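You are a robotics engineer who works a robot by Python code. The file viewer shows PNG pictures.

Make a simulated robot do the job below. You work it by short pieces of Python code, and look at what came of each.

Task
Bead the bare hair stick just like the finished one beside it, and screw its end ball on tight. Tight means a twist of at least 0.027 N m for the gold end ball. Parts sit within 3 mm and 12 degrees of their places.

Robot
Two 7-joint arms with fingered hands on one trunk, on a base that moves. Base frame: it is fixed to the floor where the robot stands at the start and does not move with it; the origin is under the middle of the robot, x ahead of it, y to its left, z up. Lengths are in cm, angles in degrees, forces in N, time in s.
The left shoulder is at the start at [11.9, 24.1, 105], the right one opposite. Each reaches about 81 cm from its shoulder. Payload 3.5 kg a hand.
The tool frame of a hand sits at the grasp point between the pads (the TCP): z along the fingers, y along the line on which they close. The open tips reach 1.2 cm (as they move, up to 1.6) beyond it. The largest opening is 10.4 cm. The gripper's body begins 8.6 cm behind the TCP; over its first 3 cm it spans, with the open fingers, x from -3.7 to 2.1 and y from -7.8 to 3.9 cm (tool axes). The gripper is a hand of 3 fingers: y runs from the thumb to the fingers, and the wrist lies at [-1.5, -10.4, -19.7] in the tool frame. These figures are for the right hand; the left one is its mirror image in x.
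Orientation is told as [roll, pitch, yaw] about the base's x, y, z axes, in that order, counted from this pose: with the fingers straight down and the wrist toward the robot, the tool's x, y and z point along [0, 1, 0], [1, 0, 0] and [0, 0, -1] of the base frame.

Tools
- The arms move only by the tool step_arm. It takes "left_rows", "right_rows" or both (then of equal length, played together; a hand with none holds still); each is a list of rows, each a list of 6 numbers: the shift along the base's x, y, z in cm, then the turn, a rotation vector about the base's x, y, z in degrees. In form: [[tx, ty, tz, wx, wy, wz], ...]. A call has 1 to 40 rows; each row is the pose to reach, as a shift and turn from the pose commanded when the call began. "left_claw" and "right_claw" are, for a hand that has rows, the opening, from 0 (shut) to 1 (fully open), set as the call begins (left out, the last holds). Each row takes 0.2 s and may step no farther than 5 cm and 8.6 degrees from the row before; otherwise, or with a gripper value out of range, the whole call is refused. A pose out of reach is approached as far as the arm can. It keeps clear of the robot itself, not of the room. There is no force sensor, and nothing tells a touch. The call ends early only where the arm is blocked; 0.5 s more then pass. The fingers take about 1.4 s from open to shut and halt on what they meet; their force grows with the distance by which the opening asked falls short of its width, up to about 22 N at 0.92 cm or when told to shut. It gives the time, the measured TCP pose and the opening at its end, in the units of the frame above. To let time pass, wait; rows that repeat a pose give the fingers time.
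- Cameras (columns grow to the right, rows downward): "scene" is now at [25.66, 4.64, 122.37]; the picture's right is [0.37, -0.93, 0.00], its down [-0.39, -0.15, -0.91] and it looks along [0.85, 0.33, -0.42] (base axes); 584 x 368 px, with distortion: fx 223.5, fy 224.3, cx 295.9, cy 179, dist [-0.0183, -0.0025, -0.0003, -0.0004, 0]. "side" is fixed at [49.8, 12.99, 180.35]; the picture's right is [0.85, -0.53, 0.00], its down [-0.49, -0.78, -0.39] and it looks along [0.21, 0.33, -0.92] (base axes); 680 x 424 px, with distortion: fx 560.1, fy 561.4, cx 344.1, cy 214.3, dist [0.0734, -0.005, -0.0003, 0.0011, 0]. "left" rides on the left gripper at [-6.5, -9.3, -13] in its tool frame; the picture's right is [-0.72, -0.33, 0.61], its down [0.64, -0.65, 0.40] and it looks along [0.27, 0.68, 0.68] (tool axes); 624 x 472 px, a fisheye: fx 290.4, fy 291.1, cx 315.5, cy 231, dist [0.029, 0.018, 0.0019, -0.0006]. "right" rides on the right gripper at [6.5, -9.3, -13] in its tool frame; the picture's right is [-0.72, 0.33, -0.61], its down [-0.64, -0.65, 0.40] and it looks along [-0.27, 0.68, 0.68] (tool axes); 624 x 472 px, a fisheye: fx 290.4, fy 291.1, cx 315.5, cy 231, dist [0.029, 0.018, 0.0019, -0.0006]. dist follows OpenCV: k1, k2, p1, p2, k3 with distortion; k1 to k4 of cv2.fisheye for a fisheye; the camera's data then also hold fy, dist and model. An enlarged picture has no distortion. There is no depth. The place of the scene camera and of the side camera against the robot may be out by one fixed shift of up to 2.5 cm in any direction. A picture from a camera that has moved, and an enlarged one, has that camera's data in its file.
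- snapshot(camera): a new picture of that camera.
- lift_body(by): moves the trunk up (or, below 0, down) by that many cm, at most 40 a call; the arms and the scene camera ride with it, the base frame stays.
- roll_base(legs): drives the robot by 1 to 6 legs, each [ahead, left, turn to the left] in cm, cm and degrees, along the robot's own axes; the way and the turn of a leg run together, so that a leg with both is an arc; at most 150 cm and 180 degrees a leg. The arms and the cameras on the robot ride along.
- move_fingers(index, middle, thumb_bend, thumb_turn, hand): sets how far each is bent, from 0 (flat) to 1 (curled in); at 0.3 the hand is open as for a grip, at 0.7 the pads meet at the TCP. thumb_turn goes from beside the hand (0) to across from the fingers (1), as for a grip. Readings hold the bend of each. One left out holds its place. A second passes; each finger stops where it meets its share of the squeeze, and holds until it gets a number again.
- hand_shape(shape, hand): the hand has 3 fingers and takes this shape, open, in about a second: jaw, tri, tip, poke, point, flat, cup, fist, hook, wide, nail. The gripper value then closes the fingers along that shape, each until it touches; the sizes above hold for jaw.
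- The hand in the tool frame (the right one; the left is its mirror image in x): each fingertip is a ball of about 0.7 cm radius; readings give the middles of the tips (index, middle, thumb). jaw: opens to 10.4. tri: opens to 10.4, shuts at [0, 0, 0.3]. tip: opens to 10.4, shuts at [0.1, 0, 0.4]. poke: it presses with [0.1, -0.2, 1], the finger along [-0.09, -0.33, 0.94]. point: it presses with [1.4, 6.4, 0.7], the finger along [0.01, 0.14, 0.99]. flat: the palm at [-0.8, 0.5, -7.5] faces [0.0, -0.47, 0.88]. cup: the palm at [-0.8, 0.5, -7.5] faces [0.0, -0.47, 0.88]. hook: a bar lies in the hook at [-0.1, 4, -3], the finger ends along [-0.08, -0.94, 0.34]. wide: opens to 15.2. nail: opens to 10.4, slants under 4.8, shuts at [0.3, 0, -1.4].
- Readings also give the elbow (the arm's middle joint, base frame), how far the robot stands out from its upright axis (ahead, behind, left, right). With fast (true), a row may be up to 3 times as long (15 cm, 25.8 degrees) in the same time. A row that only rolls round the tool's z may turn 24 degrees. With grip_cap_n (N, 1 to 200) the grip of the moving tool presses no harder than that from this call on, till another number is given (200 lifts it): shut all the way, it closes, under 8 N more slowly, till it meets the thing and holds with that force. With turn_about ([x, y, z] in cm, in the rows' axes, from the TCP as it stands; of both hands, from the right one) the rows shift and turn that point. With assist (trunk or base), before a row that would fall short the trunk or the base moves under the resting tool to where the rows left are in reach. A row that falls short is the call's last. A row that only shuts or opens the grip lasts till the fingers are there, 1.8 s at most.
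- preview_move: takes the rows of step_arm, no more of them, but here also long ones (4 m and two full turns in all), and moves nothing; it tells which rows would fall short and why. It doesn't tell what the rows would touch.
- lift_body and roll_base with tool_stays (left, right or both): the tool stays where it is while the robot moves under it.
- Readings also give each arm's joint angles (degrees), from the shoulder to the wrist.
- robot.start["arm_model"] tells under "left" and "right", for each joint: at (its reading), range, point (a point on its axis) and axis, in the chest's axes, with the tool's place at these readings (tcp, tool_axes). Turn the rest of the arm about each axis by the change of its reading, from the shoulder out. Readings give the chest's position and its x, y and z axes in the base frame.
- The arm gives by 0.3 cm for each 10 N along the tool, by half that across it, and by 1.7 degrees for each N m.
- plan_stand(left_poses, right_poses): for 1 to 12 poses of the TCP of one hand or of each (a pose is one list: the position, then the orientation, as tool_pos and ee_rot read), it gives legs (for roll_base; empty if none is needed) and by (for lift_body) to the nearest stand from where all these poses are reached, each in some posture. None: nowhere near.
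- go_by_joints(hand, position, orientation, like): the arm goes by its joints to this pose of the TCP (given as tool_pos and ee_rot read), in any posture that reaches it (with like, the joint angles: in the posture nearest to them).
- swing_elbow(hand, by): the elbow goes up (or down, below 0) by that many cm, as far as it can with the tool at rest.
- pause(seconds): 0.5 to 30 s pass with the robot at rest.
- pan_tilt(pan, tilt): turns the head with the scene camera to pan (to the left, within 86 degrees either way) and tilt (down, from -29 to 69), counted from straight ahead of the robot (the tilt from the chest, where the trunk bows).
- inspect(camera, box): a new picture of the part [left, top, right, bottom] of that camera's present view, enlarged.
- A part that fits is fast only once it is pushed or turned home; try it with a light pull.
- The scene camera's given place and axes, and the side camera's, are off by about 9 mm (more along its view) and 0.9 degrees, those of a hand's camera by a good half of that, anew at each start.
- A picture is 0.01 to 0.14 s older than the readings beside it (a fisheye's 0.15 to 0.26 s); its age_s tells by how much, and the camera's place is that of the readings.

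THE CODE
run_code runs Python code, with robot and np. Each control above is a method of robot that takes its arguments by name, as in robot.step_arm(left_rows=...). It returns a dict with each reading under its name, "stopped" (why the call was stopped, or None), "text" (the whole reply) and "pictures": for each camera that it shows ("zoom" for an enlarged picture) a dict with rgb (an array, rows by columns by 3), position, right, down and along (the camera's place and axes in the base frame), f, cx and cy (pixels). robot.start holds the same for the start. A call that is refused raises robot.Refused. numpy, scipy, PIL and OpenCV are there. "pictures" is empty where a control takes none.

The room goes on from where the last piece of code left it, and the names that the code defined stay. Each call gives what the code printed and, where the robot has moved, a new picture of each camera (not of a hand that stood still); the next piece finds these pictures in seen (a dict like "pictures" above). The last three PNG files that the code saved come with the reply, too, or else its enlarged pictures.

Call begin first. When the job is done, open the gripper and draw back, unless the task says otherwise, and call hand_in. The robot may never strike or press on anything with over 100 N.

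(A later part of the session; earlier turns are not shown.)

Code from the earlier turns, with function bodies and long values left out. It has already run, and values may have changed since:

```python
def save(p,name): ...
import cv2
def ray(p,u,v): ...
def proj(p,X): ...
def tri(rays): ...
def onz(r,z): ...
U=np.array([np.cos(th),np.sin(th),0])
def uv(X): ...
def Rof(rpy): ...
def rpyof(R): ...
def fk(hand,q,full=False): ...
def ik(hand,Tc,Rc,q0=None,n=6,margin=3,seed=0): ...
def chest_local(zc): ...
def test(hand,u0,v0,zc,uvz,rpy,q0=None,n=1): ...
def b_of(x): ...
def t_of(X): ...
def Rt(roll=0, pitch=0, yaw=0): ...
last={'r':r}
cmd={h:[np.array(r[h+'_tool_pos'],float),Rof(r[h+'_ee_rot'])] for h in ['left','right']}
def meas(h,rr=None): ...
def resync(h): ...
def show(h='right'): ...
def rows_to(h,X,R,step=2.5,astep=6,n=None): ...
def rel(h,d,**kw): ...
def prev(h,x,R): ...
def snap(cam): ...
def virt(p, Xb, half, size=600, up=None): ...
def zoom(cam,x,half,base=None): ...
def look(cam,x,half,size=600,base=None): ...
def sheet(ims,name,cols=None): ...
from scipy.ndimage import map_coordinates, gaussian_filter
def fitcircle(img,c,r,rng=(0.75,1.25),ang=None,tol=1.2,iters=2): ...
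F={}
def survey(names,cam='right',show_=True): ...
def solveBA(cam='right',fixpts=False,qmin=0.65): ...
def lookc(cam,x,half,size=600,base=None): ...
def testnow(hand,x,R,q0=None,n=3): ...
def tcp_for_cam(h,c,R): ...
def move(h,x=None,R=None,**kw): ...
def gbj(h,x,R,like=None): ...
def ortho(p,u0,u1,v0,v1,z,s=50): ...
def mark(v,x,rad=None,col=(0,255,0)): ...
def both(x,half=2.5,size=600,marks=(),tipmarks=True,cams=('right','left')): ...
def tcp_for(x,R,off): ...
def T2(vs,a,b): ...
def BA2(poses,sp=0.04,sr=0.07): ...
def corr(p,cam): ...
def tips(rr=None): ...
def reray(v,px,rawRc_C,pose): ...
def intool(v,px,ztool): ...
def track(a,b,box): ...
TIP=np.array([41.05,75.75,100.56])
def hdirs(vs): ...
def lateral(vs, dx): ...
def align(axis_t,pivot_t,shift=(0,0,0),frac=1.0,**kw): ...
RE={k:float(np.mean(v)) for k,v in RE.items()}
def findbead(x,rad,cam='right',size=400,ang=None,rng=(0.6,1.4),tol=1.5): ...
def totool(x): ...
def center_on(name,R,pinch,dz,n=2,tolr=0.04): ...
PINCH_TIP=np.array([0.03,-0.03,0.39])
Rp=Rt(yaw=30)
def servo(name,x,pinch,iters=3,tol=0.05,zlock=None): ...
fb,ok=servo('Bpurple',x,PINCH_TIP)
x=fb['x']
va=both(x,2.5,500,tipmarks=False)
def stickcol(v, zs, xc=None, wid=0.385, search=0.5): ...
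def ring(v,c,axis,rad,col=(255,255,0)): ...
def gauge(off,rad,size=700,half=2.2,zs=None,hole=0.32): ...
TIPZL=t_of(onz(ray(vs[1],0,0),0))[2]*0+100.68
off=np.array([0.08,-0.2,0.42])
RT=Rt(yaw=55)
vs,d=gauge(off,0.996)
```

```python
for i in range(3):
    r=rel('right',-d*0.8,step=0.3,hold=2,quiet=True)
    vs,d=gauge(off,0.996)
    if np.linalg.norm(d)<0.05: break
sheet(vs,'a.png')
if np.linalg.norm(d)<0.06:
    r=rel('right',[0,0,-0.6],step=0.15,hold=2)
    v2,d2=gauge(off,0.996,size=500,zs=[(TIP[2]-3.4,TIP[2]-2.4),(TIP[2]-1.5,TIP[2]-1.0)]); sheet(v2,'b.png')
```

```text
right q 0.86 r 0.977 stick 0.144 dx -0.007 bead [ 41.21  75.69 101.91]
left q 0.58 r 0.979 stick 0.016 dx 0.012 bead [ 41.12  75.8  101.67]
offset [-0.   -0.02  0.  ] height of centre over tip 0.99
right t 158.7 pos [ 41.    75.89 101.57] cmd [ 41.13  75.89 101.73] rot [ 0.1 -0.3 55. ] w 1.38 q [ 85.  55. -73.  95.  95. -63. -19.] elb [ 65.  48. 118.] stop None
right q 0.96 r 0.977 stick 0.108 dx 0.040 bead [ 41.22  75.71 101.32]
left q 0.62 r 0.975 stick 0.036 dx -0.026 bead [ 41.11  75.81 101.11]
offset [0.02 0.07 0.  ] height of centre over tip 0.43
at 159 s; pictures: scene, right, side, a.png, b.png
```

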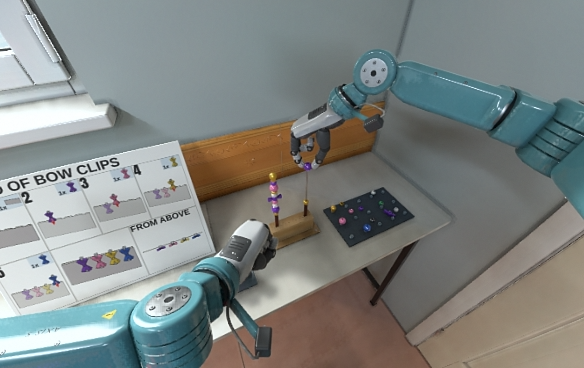

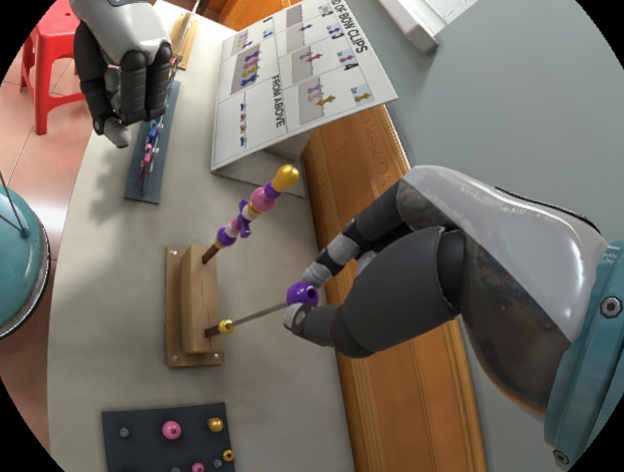

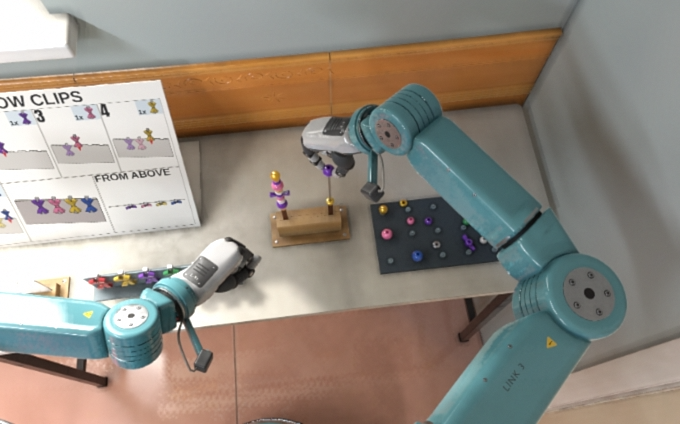

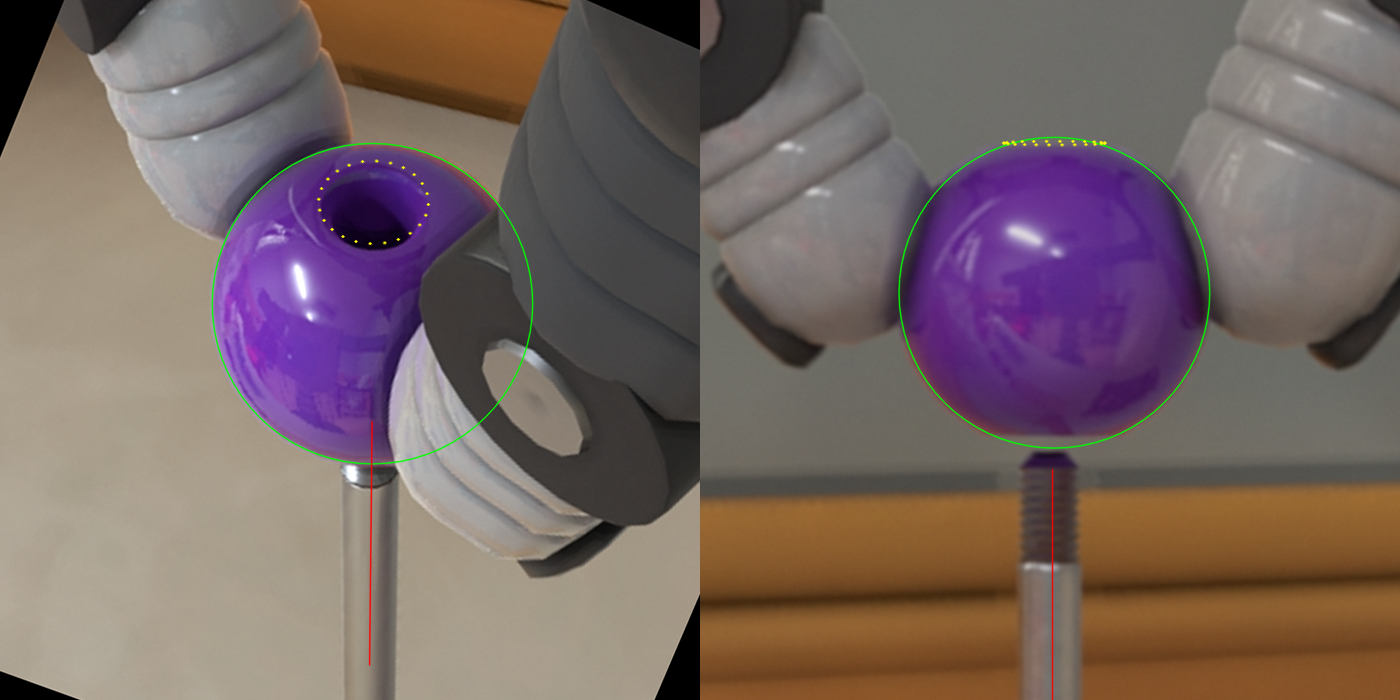

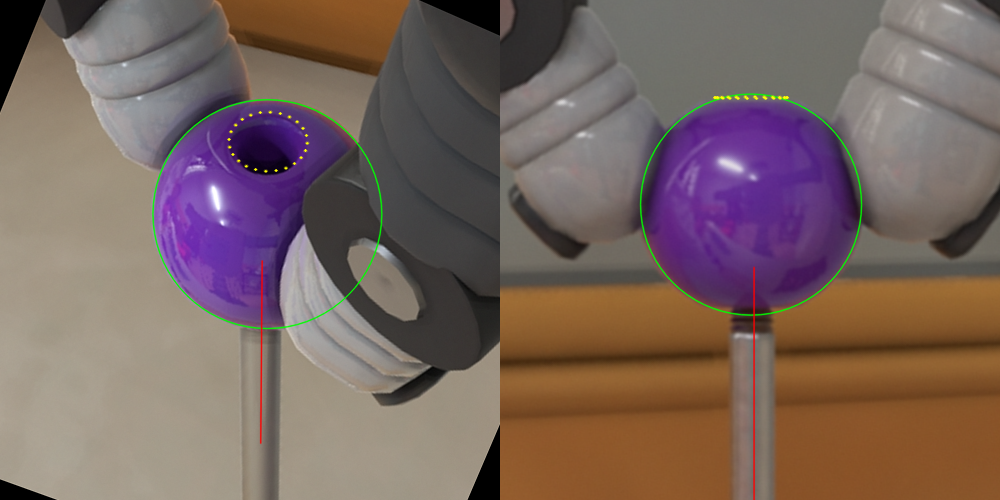

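```python
r=rel('right',[-0.01,-0.03,-1.6],step=0.2,hold=2)
v2=both(TIP+[0,0,-0.8],2.2,500,tipmarks=False)
r=move('right',claw=3.2/10.4,hold=5)
r=rel('right',[0,0,5],step=1,hold=1)
sheet(v2+[lookc('left',[41,75.7,95],7,500)],'a.png')
```

```text
right t 161.0 pos [40.99 75.86 99.99] cmd [ 41.12  75.86 100.13] rot [-0.1 -0.2 54.8] w 1.38 q [ 83.  55. -73.  95.  94. -61. -19.] elb [ 65.  48. 117.] stop None
right t 163.4 pos [ 40.99  75.86 100.  ] cmd [ 41.12  75.86 100.13] rot [ 0.  -0.2 55. ] w 3.15 q [ 83.  55. -73.  95.  94. -61. -19.] elb [ 65.  48. 117.] stop None
right t 164.8 pos [ 40.94  75.92 105.  ] cmd [ 41.12  75.86 105.13] rot [ 0.  -0.2 54.8] w 3.15 q [ 90.  55. -73.  95.  98. -66. -17.] elb [ 65.  48. 119.] stop None
at 165 s; pictures: scene, right, side, a.png
```

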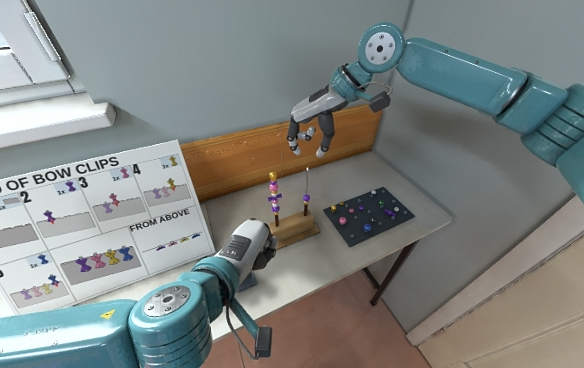

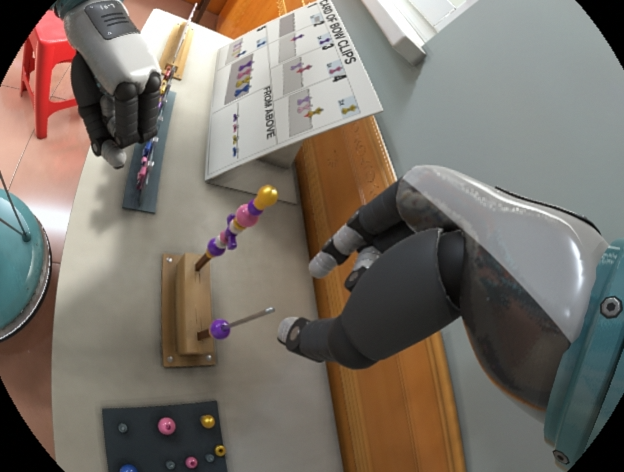

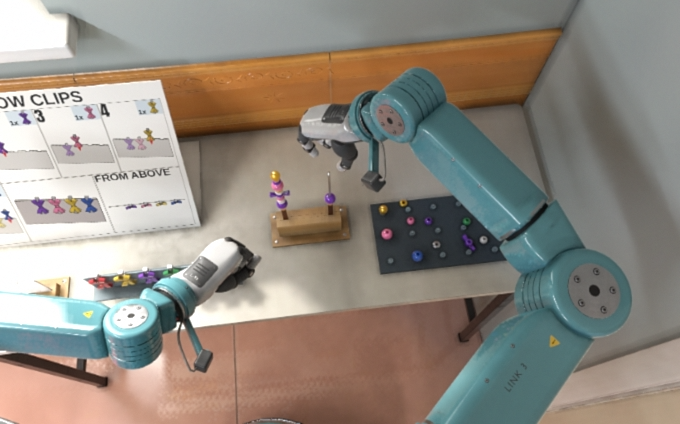

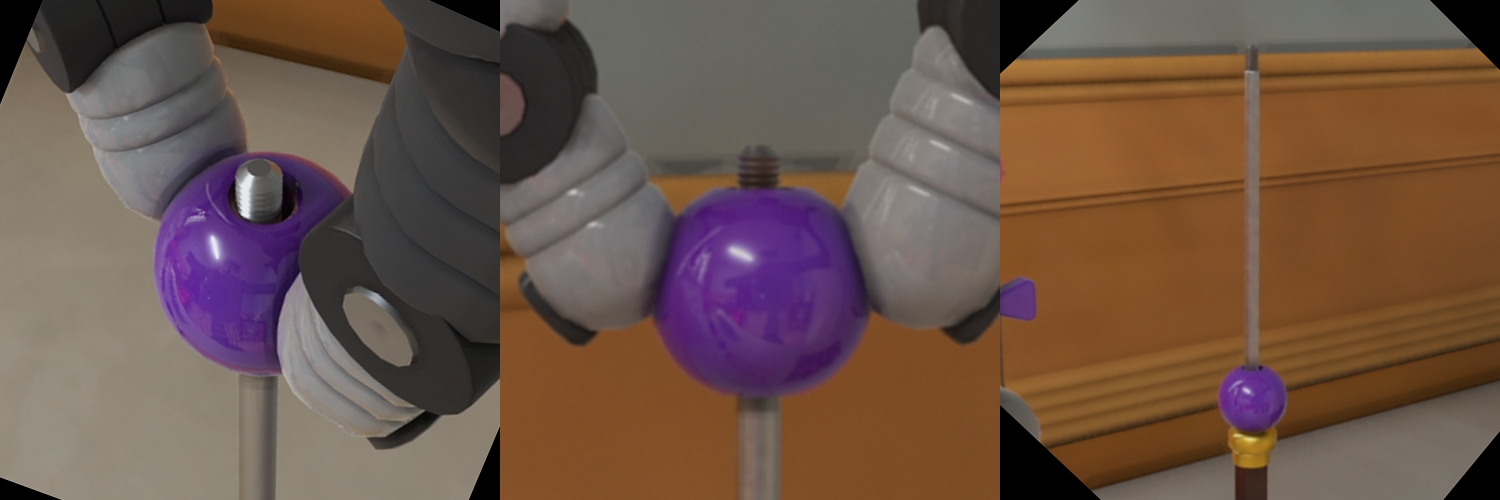

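```python
PINCH_S=np.array([0.03,-0.1,0.50])
def approach(name,yaw,pinch,width,via=True):
    Rp=Rt(yaw=yaw); x=F[name][0]
    if via: move('right',[52,74,105],Rt(yaw=(yaw+55)/2),quiet=True)
    move('right',tcp_for(x+[0,0,9],Rp,pinch),Rp,claw=width/10.4,quiet=True)
    move('right',tcp_for(x+[0,0,1.8],Rp,pinch),Rp,step=1.5,hold=2,quiet=True)
    fb=findbead(x,RE[name]); x2=(fb['x']+t_of(onz((fb['o'],fb['d']),x[2]+0.08)))/2
    print('hover',fb['q'],x2,x)
    if fb['q']<0.5 or np.linalg.norm(x2-x)>0.6: x2=x+[0,0,0.08]; print('using map')
    move('right',tcp_for(x2+[0,0,0.25],Rp,pinch),Rp,step=0.5,hold=2,quiet=True)
    fb,ok=servo(name,x2,pinch+[0,0,0.25],iters=2)
    if ok:
        move('right',tcp_for(fb['x'],Rp,pinch),Rp,step=0.3,hold=2)
        fb,ok=servo(name,fb['x'],pinch,iters=2,tol=0.07)
    return fb,ok
fb,ok=approach('white2',-5,PINCH_S,2.5); x=fb['x']; print(last['r']['right_fingertips'])
va=both(x,2.5,600,tipmarks=False); sheet(va,'a.png')
```

```text
hover 0.8111111111111111 [69.74 68.8  79.51] [69.71 68.84 79.39]
white2 q 0.93 x [69.67 68.79 79.56] tool [ 0.1  -0.11  0.7 ] err [ 0.07 -0.01 -0.05]
white2 q 0.96 x [69.62 68.8  79.57] tool [ 0.09 -0.1   0.74] err [ 0.06  0.   -0.01]
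right t 172.5 pos [69.62 68.8  79.93] cmd [69.65 68.9  80.07] rot [ 0.2  0.3 -5.1] w 2.41 q [ 63.  79. -91.  86.  61. -21.  34.] elb [ 71.  36. 116.] stop None
white2 q 0.99 x [69.58 68.9  79.44] tool [ 0.08 -0.01  0.63] err [0.05 0.09 0.13]
white2 q 0.97 x [69.65 68.91 79.45] tool [-0.04 -0.08  0.49] err [-0.07  0.02 -0.01]
[[-0.03, 2.04, 0.46], [-0.9, -0.44, -4.68], [0.0, -2.01, 0.27]]
at 173 s; pictures: scene, right, side, a.png
```

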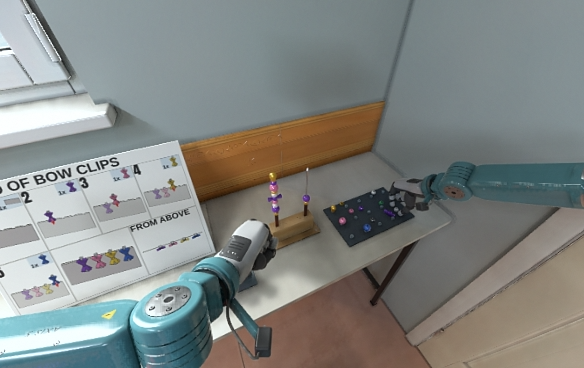

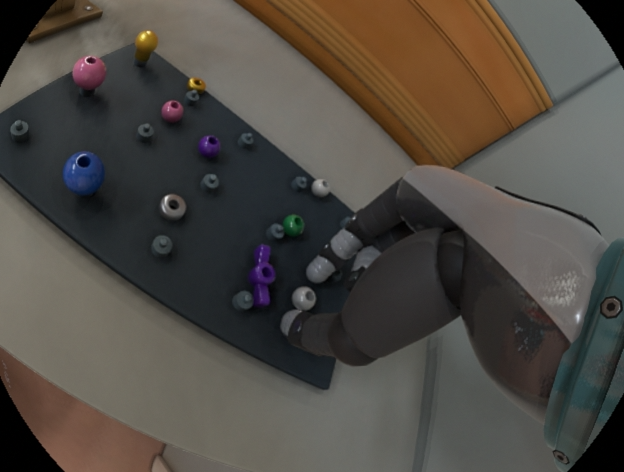

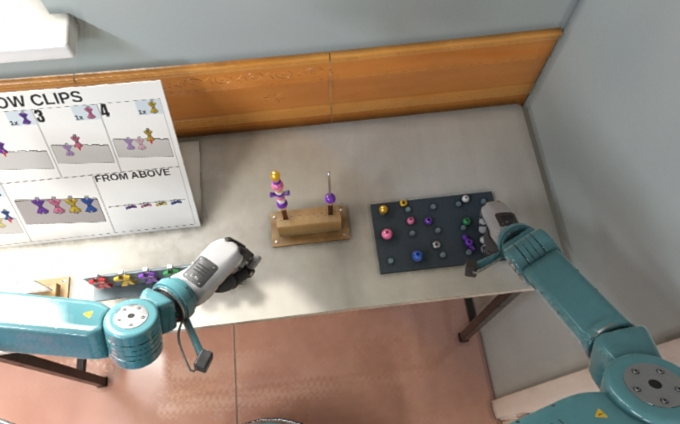

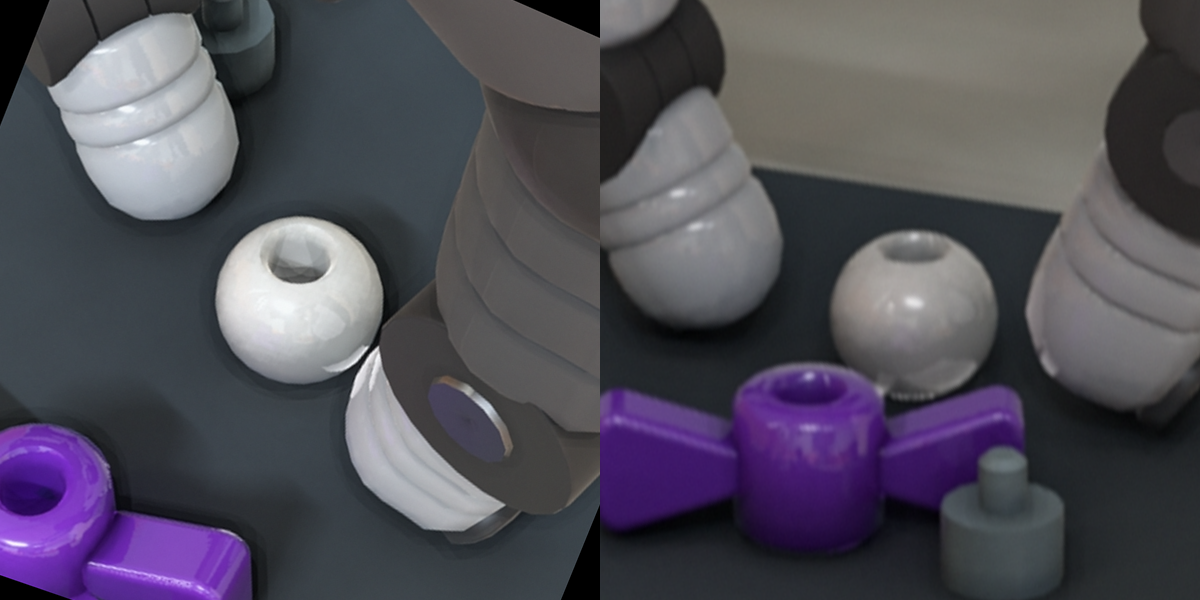

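```python
r=rel('right',[0,0,-0.12],hold=2)
va=both(x,2,450,tipmarks=False)
r=move('right',claw=0,grip_cap_n=3,hold=3); print(r['right_fingertips'])
vb=both(x,2,450,tipmarks=False)
r=rel('right',[0,0,0.5],step=0.25,hold=1)
vc=both(x+[0,0,0.5],2,450,tipmarks=False)
r=move('right',hold=12); print(r['right_fingertips'])
vd=both(x+[0,0,0.5],2,450,tipmarks=False)
sheet([va[0],vb[0],vc[0],vd[0],va[1],vb[1],vc[1],vd[1]],'a.png',4)
```

```text
right t 173.9 pos [69.61 69.06 79.82] cmd [69.61 68.99 79.82] rot [ 0.2  0.  -5.1] w 2.41 q [ 63.  78. -91.  86.  60. -21.  35.] elb [ 71.  36. 116.] stop None
right t 175.7 pos [69.63 69.05 79.82] cmd [69.61 68.99 79.82] rot [ 0.2  0.  -5.1] w 0.74 q [ 63.  78. -91.  86.  60. -21.  34.] elb [ 71.  36. 116.] stop None
[[0.14, 1.05, 0.39], [-0.88, -0.43, -5.2], [0.03, -1.38, 0.3]]
right t 176.6 pos [69.58 68.98 80.27] cmd [69.61 68.99 80.32] rot [ 0.2  0.2 -5.1] w 0.69 q [ 63.  79. -90.  87.  61. -22.  34.] elb [ 71.  35. 116.] stop None
right t 179.3 pos [69.56 68.98 80.26] cmd [69.61 68.99 80.32] rot [ 0.2  0.2 -5.1] w 0.69 q [ 63.  79. -90.  87.  61. -22.  34.] elb [ 71.  35. 116.] stop None
[[0.14, 1.05, 0.39], [-0.89, -0.41, -5.23], [0.03, -1.38, 0.3]]
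at 179 s; pictures: scene, right, side, a.png
```

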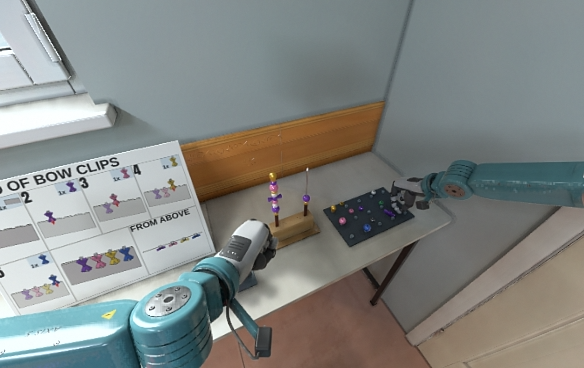

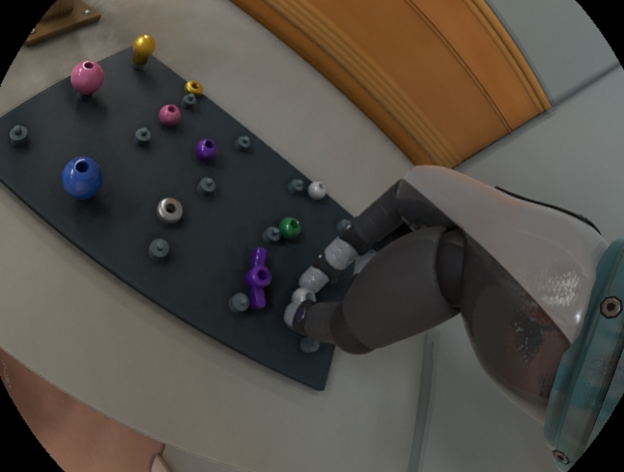

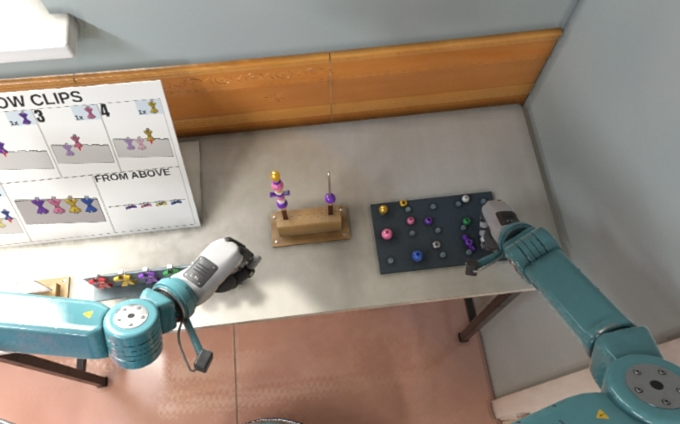

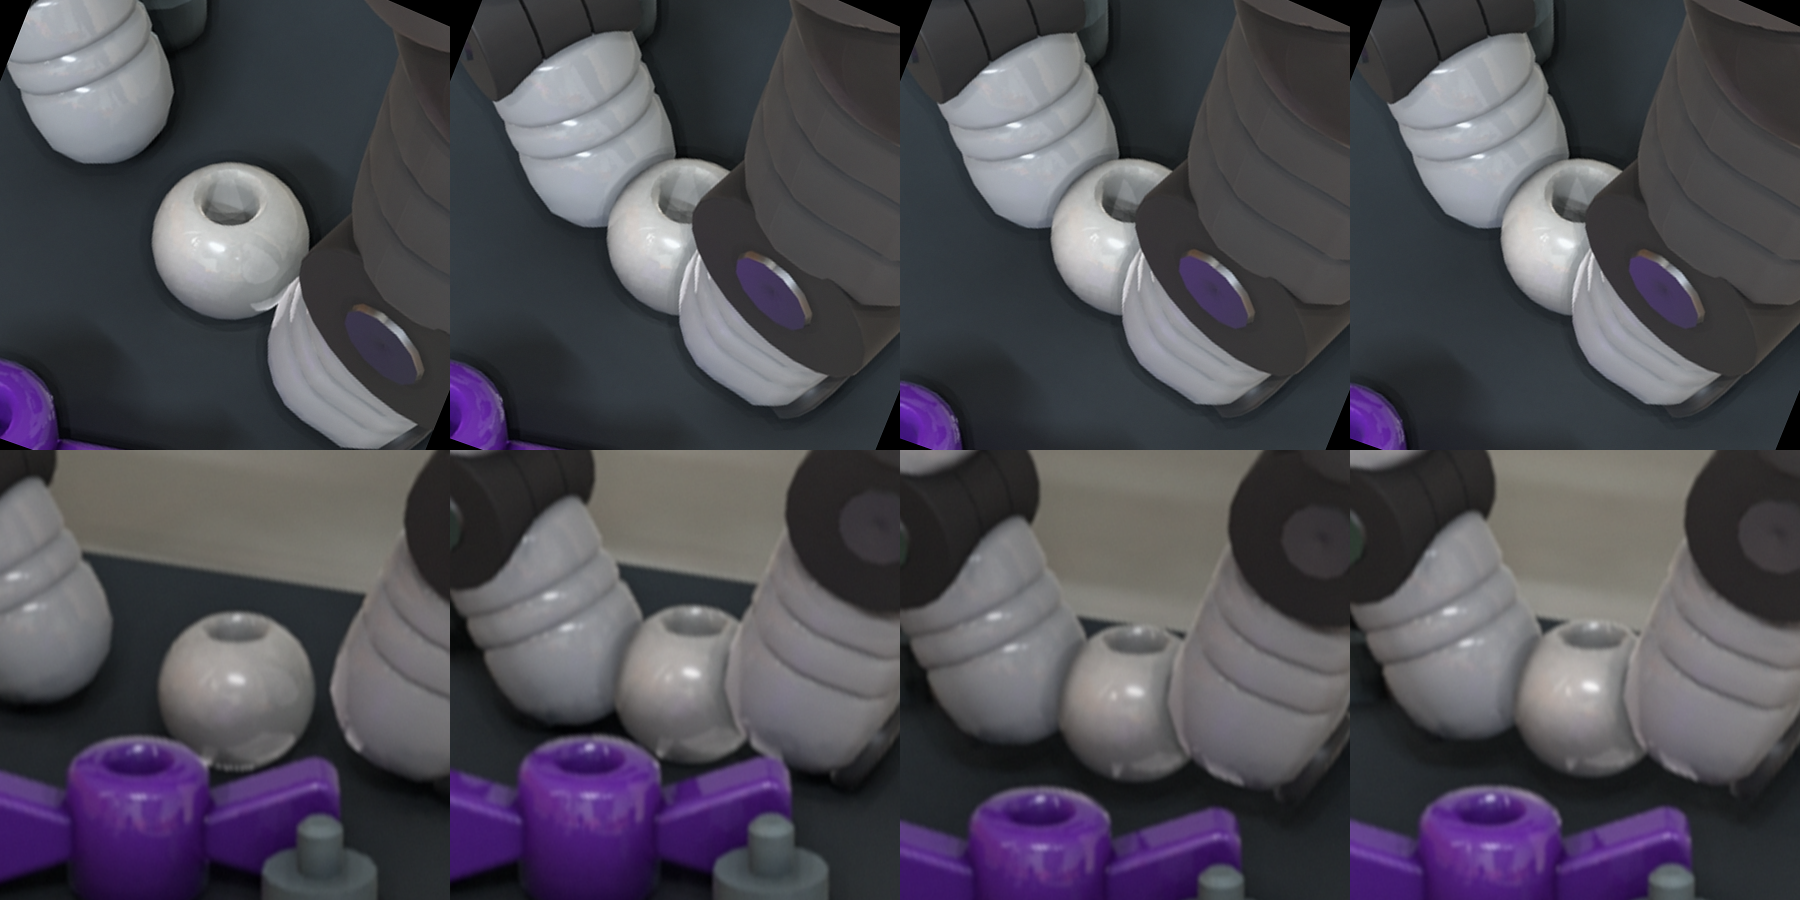

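```python
def heldoff(rad,guess=(0.03,-0.1,0.55)):
    X,R=cmd['right']; xb=t_of(X+R@np.array(guess))
    fb=findbead(xb,rad,ang=np.arange(95,290,3),rng=(0.7,1.3)); o=totool(fb['x']); print('held at',o,'q',fb['q'])
    return o if fb['q']>0.5 and np.abs(o-guess).max()<0.45 else np.array(guess)
def carry(off,h,yaw0):
    x=t_of(cmd['right'][0])
    rel('right',[0,0,3],step=0.8,quiet=True)
    move('right',[max(x[0]-4,51),x[1],97],Rt(yaw=(2*yaw0+55)/3),step=2,quiet=True)
    move('right',[49,74,106],Rt(yaw=50),step=2,quiet=True)
    move('right',tcp_for(TIP+[0,0,4.5],RT,off),RT,step=2,quiet=True)
    return move('right',tcp_for(TIP+[0,0,h],RT,off),RT,step=0.7,hold=2)
off=heldoff(0.698)
r=carry(off,1.5,-5)
vs,d=gauge(off,0.698,half=1.8); sheet(vs,'a.png')
```

```text
held at [-0.03 -0.17  0.45] q 0.8615384615384616
right t 187.9 pos [ 40.93  75.88 102.58] cmd [ 40.89  75.83 102.51] rot [-0.2 -0.2 55.2] w 0.55 q [ 88.  55. -75.  95.  96. -62. -18.] elb [ 66.  48. 119.] stop None
right q 0.74 r 0.698 stick 0.052 dx -0.075 bead [ 41.03  75.73 102.05]
left q 0.41 r 0.668 stick 0.048 dx -0.076 bead [ 41.03  75.77 101.94]
offset [-0.08  0.02  0.  ] height of centre over tip 1.26
at 188 s; pictures: scene, right, side, a.png
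```

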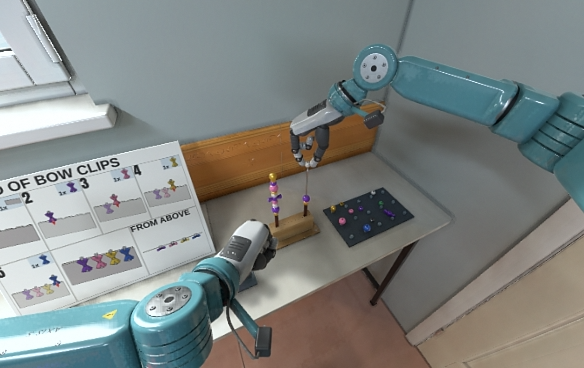

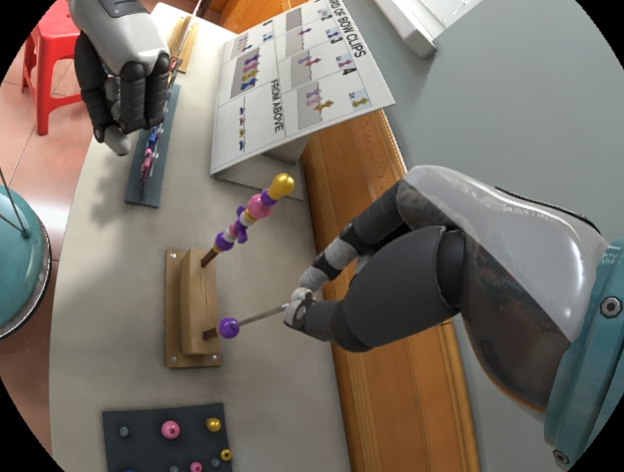

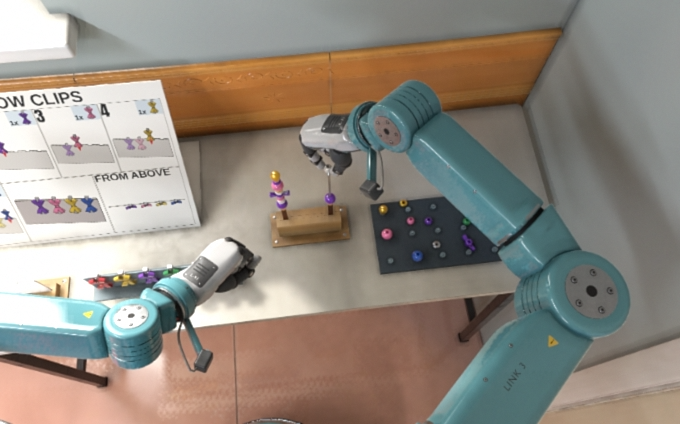

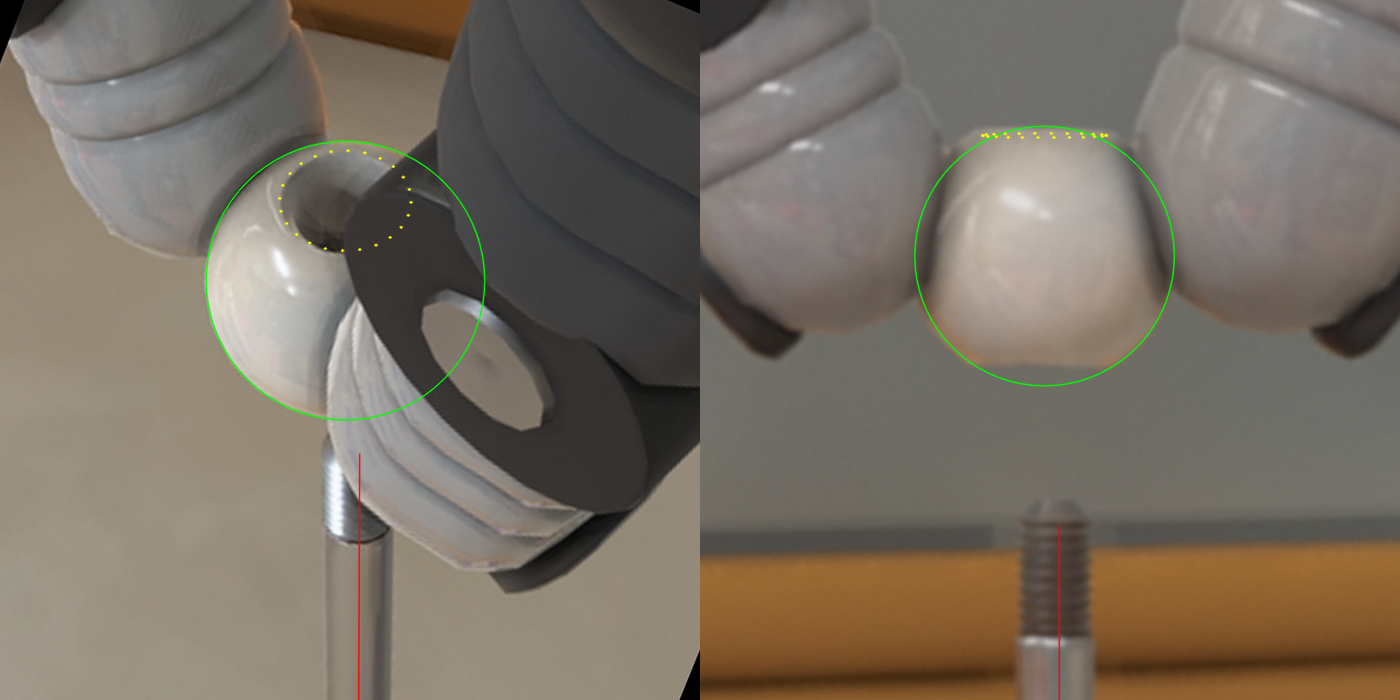

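```python
def center_and_start(off,rad,d,gap,half=1.8,depth=0.55):
    rel('right',-d+[0,0,-(gap-0.2)],step=0.3,hold=2,quiet=True)
    for i in range(5):
        vs,d=gauge(off,rad,half=half,size=600)
        if np.linalg.norm(d)<0.05 or np.linalg.norm(d)>0.35: break
        rel('right',-d*0.8,step=0.3,hold=2,quiet=True)
    out=list(vs)
    if np.linalg.norm(d)<0.06:
        rel('right',[0,0,-0.2-depth],step=0.15,hold=2)
        v2,d2=gauge(off,rad,half=half,size=600,zs=[(TIP[2]-3.0,TIP[2]-2.2),(TIP[2]-1.3,TIP[2]-0.9)]); out+=v2
    sheet(out,'a.png',2)
center_and_start(off,0.698,d,0.69)
```

```text
right q 0.78 r 0.697 stick 0.096 dx -0.041 bead [ 41.12  75.71 101.55]
left q 0.39 r 0.662 stick 0.044 dx -0.104 bead [ 41.02  75.82 101.45]
offset [-0.07  0.08  0.  ] height of centre over tip 0.77
right q 0.74 r 0.683 stick 0.040 dx 0.029 bead [ 41.16  75.64 101.55]
left q 0.41 r 0.616 stick 0.032 dx 0.146 bead [ 41.2   75.66 101.49]
offset [ 0.08 -0.14  0.  ] height of centre over tip 0.81
right q 0.78 r 0.697 stick 0.052 dx 0.012 bead [ 41.11  75.76 101.55]
left q 0.35 r 0.692 stick 0.040 dx -0.098 bead [ 41.05  75.84 101.46]
offset [-0.03  0.13  0.  ] height of centre over tip 0.78
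right q 0.72 r 0.699 stick 0.032 dx 0.021 bead [ 41.14  75.66 101.56]
left q 0.42 r 0.639 stick 0.044 dx 0.079 bead [ 41.15  75.68 101.46]
offset [ 0.05 -0.07  0.  ] height of centre over tip 0.78
right q 0.72 r 0.683 stick 0.016 dx 0.004 bead [ 41.09  75.71 101.55]
left q 0.38 r 0.617 stick 0.044 dx 0.146 bead [ 41.22  75.66 101.47]
offset [ 0.06 -0.17  0.  ] height of centre over tip 0.79
at 192 s; pictures: scene, right, side, a.png
```

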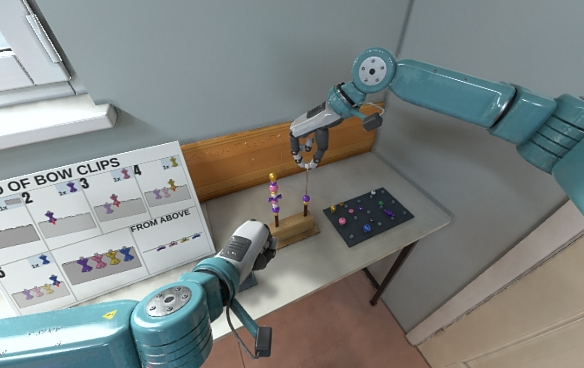

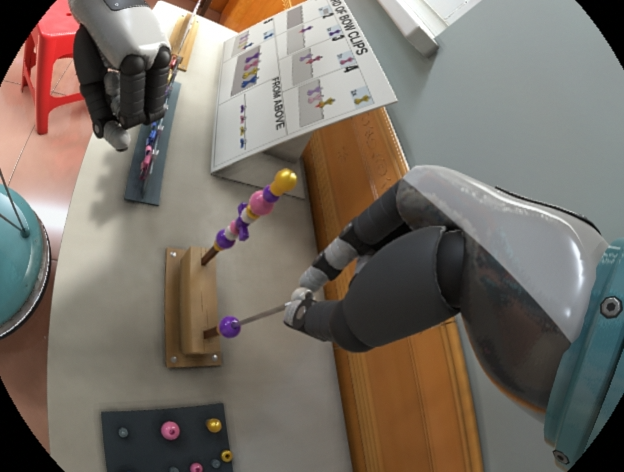

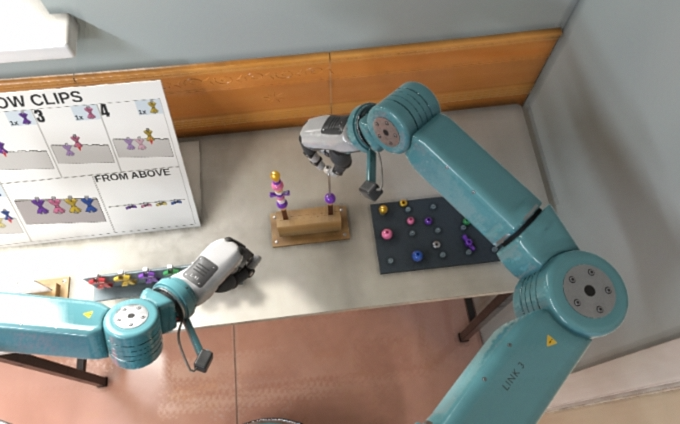

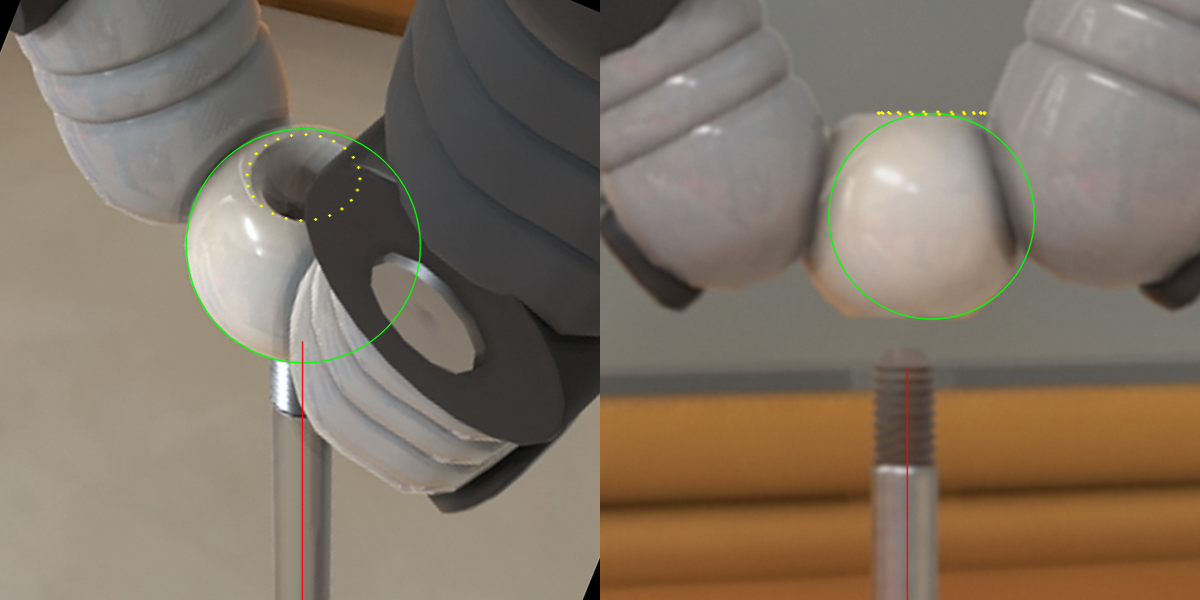

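```python
def fitfixed(img,c0,r,ang,search):
    lab=cv2.cvtColor(img,cv2.COLOR_RGB2LAB).astype(float); lab[...,0]*=0.7
    lab=np.stack([gaussian_filter(lab[...,k],1.2) for k in range(3)],-1)
    gy,gx=np.gradient(lab,axis=(0,1)); ts=np.radians(ang); best=None; c=np.array(c0,float)
    for st,sr in [(2,search),(0.5,3)]:
        g=np.arange(-sr,sr+1e-6,st); CX,CY=np.meshgrid(c[0]+g,c[1]+g)
        xs=CX[...,None]+r*np.cos(ts); ys=CY[...,None]+r*np.sin(ts)
        m=np.sqrt(sum((map_coordinates(gx[...,k],[ys,xs],order=1)*np.cos(ts)+map_coordinates(gy[...,k],[ys,xs],order=1)*np.sin(ts))**2 for k in range(3)))
        sc=np.sqrt(m).mean(-1); i=np.unravel_index(sc.argmax(),sc.shape); c=np.array([CX[i],CY[i]])
    return c,r,sc.max()
def gauge(off,rad,size=700,half=2.2,zs=None,hole=0.32):
    X,R=cmd['right']; xb=t_of(X+R@off); ctr=np.array([TIP[0],TIP[1],min(xb[2]-0.6,TIP[2]+0.9)])
    vs=both(ctr,half,size,tipmarks=False); dx=[]
    for k,v in enumerate(vs):
        c0=proj(v,b_of(xb)); r0=rad/np.linalg.norm(b_of(xb)-v['position'])*v['f']
        if k==0: c,rr,q=fitfixed(v['raw'],c0,r0*(0.995),np.arange(100,250,2),0.35*r0/rad)
        else:
            top=60 if rad<0.8 else 66
            c,rr,q=fitfixed(v['raw'],c0+[0,0.1*r0/rad],r0*0.992,np.r_[np.arange(25,top,1),np.arange(180-top,155,1),np.arange(360-top,360-top+8),np.arange(180+top-8,180+top)],0.4*r0/rad)
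        cv2.circle(v['rgb'],(int(c[0]*16),int(c[1]*16)),int(rr*16),(0,255,0),1,cv2.LINE_AA,4)
        o,d=ray(v,*c); dist=np.linalg.norm(b_of(xb)-o); p=t_of(o+d*dist)
        s=stickcol(v,zs[k] if zs else ((TIP[2]-2.4,TIP[2]-1.4) if k==0 else (TIP[2]-1.2,TIP[2]-0.7)))-0.01
        a=proj(v,b_of(TIP-[0,0,3])+s*v['right']); b_=proj(v,b_of(TIP+[0,0,0])+s*v['right'])
        cv2.line(v['rgb'],(int(a[0]*16),int(a[1]*16)),(int(b_[0]*16),int(b_[1]*16)),(255,0,0),1,cv2.LINE_AA,4)
        dx.append(float((b_of(p)-b_of(TIP))@v['right']-s))
        ring(v,p+[0,0,np.sqrt(rad**2-hole**2)-0.02],[0,0,1],hole); v['bead']=p
        print(['right','left'][k],'q %.2f stick %.3f dx %.3f'%(q,s,dx[-1]),end=' | ')
    d=lateral(vs,dx); print('offset',d,'centre over tip %.2f'%(vs[1]['bead'][2]-TIPZL))
    return vs,d
vs,d=gauge(off,0.698,half=1.8,size=600); sheet(vs,'b.png')
if np.linalg.norm(d)<0.1: center_and_start(off,0.698,d*0.6,0.2)
```

```text
right q 2.85 stick 0.054 dx -0.021 | left q 1.44 stick 0.038 dx -0.142 | offset [-0.07  0.15  0.  ] centre over tip 0.77
at 192 s; pictures: b.png
```

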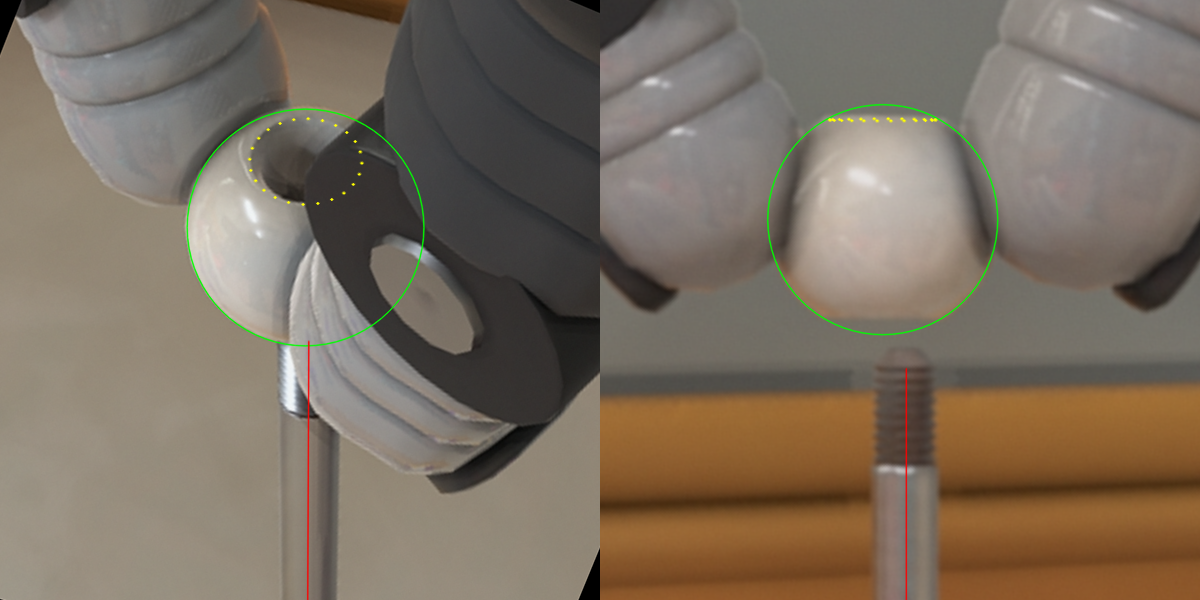

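```python
center_and_start(off,0.698,d*0.9,0.2)
```

```text
right q 2.91 stick 0.082 dx -0.032 | left q 1.51 stick 0.022 dx -0.041 | offset [-0.04  0.02  0.  ] centre over tip 0.79
right t 194.5 pos [ 40.91  75.8  101.23] cmd [ 40.97  75.82 101.27] rot [-0.2 -0.2 55.2] w 0.55 q [ 86.  55. -75.  95.  96. -61. -19.] elb [ 65.  48. 118.] stop None
right q 2.89 stick 0.046 dx 0.004 | left q 1.67 stick 0.034 dx 0.001 | offset [0. 0. 0.] centre over tip 0.04
at 195 s; pictures: scene, right, side, a.png
```

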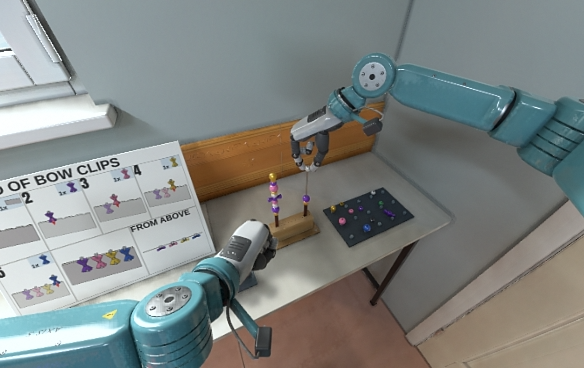

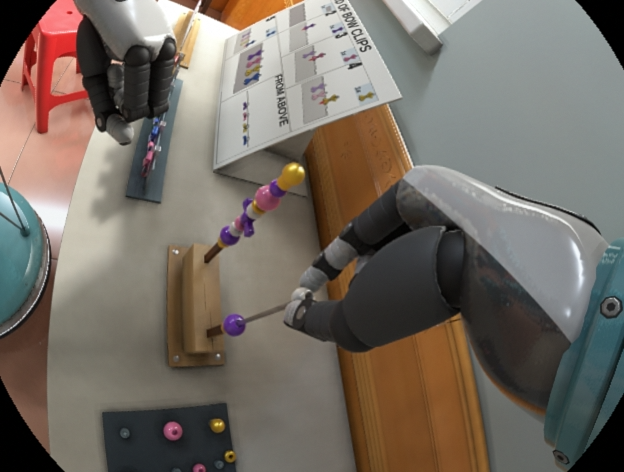

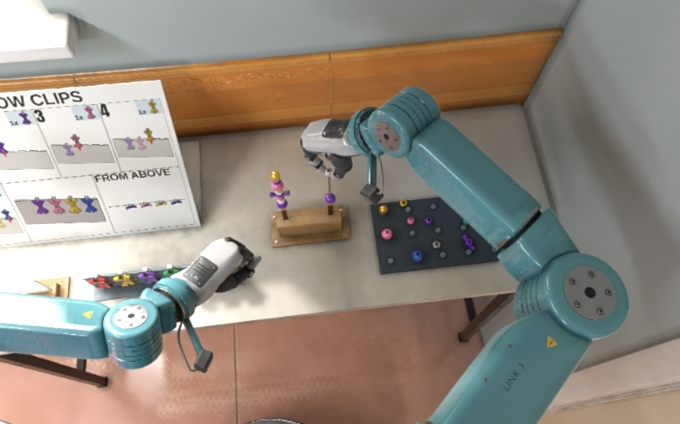

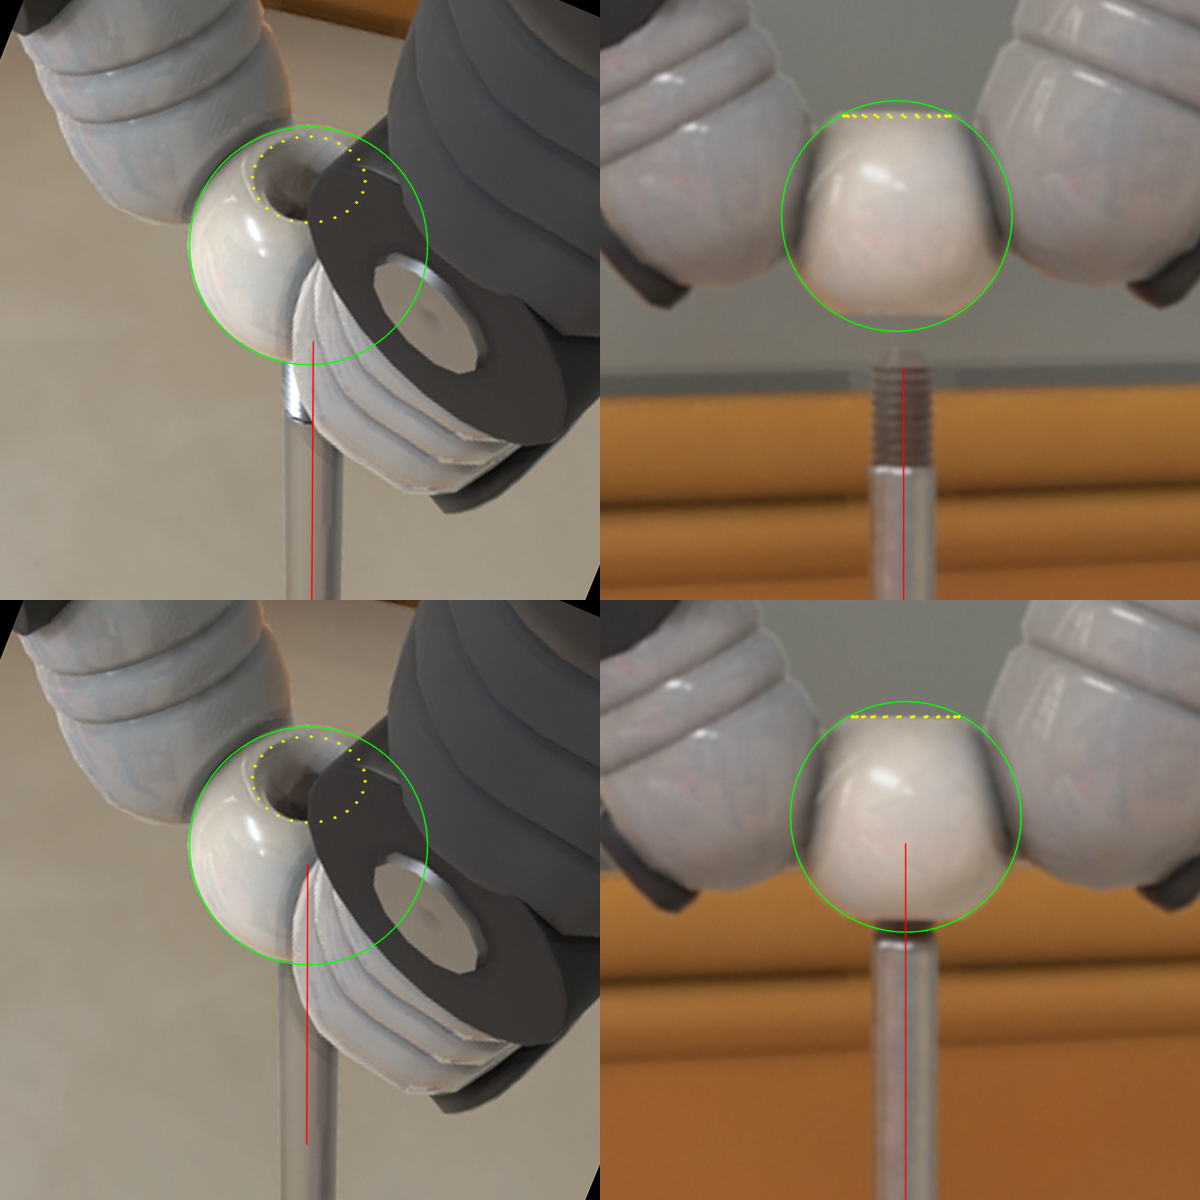

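```python
def finish(dz,width):
    rel('right',[0,0,-dz],step=0.2,hold=2,quiet=True)
    v2=both(TIP+[0,0,-0.8],2.2,500,tipmarks=False)
    move('right',claw=width/10.4,hold=5,quiet=True)
    rel('right',[0,0,5.5],step=1,hold=1)
    sheet(v2+[lookc('left',[41,75.7,95],7,500)],'b.png')
finish(1.4,2.5)
PINCH_S=np.array([0.03,-0.1,0.42])
fb,ok=approach('pink',50,PINCH_S,2.4); x=fb['x']; print(last['r']['right_fingertips'])
va=both(x,2.5,600,tipmarks=False); sheet(va,'a.png')
```

```text
right t 200.9 pos [ 40.89  75.76 105.16] cmd [ 40.97  75.82 105.37] rot [-0.2 -0.2 55.2] w 2.22 q [ 92.  55. -75.  95.  98. -66. -18.] elb [ 65.  48. 120.] stop None
hover 0.8555555555555555 [56.44 74.41 79.44] [56.48 74.36 79.34]
pink q 0.90 x [56.42 74.25 79.48] tool [ 0.17 -0.2   0.62] err [ 0.14 -0.1  -0.05]
pink q 0.86 x [56.41 74.27 79.43] tool [ 0.02 -0.07  0.73] err [-0.01  0.03  0.06]
right t 208.5 pos [56.43 74.51 79.85] cmd [56.35 74.36 79.85] rot [ 0.   0.1 49.9] w 2.74 q [ 61.  59. -76.  69. 114. -43. -61.] elb [ 66.  43. 111.] stop None
pink q 0.91 x [56.44 74.25 79.4 ] tool [ 0.03 -0.13  0.44] err [-0.   -0.03  0.02]
[[-0.02, 1.96, 0.39], [-0.98, -0.26, -4.74], [-0.06, -1.99, 0.29]]
at 209 s; pictures: scene, right, side, b.png, a.png
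```

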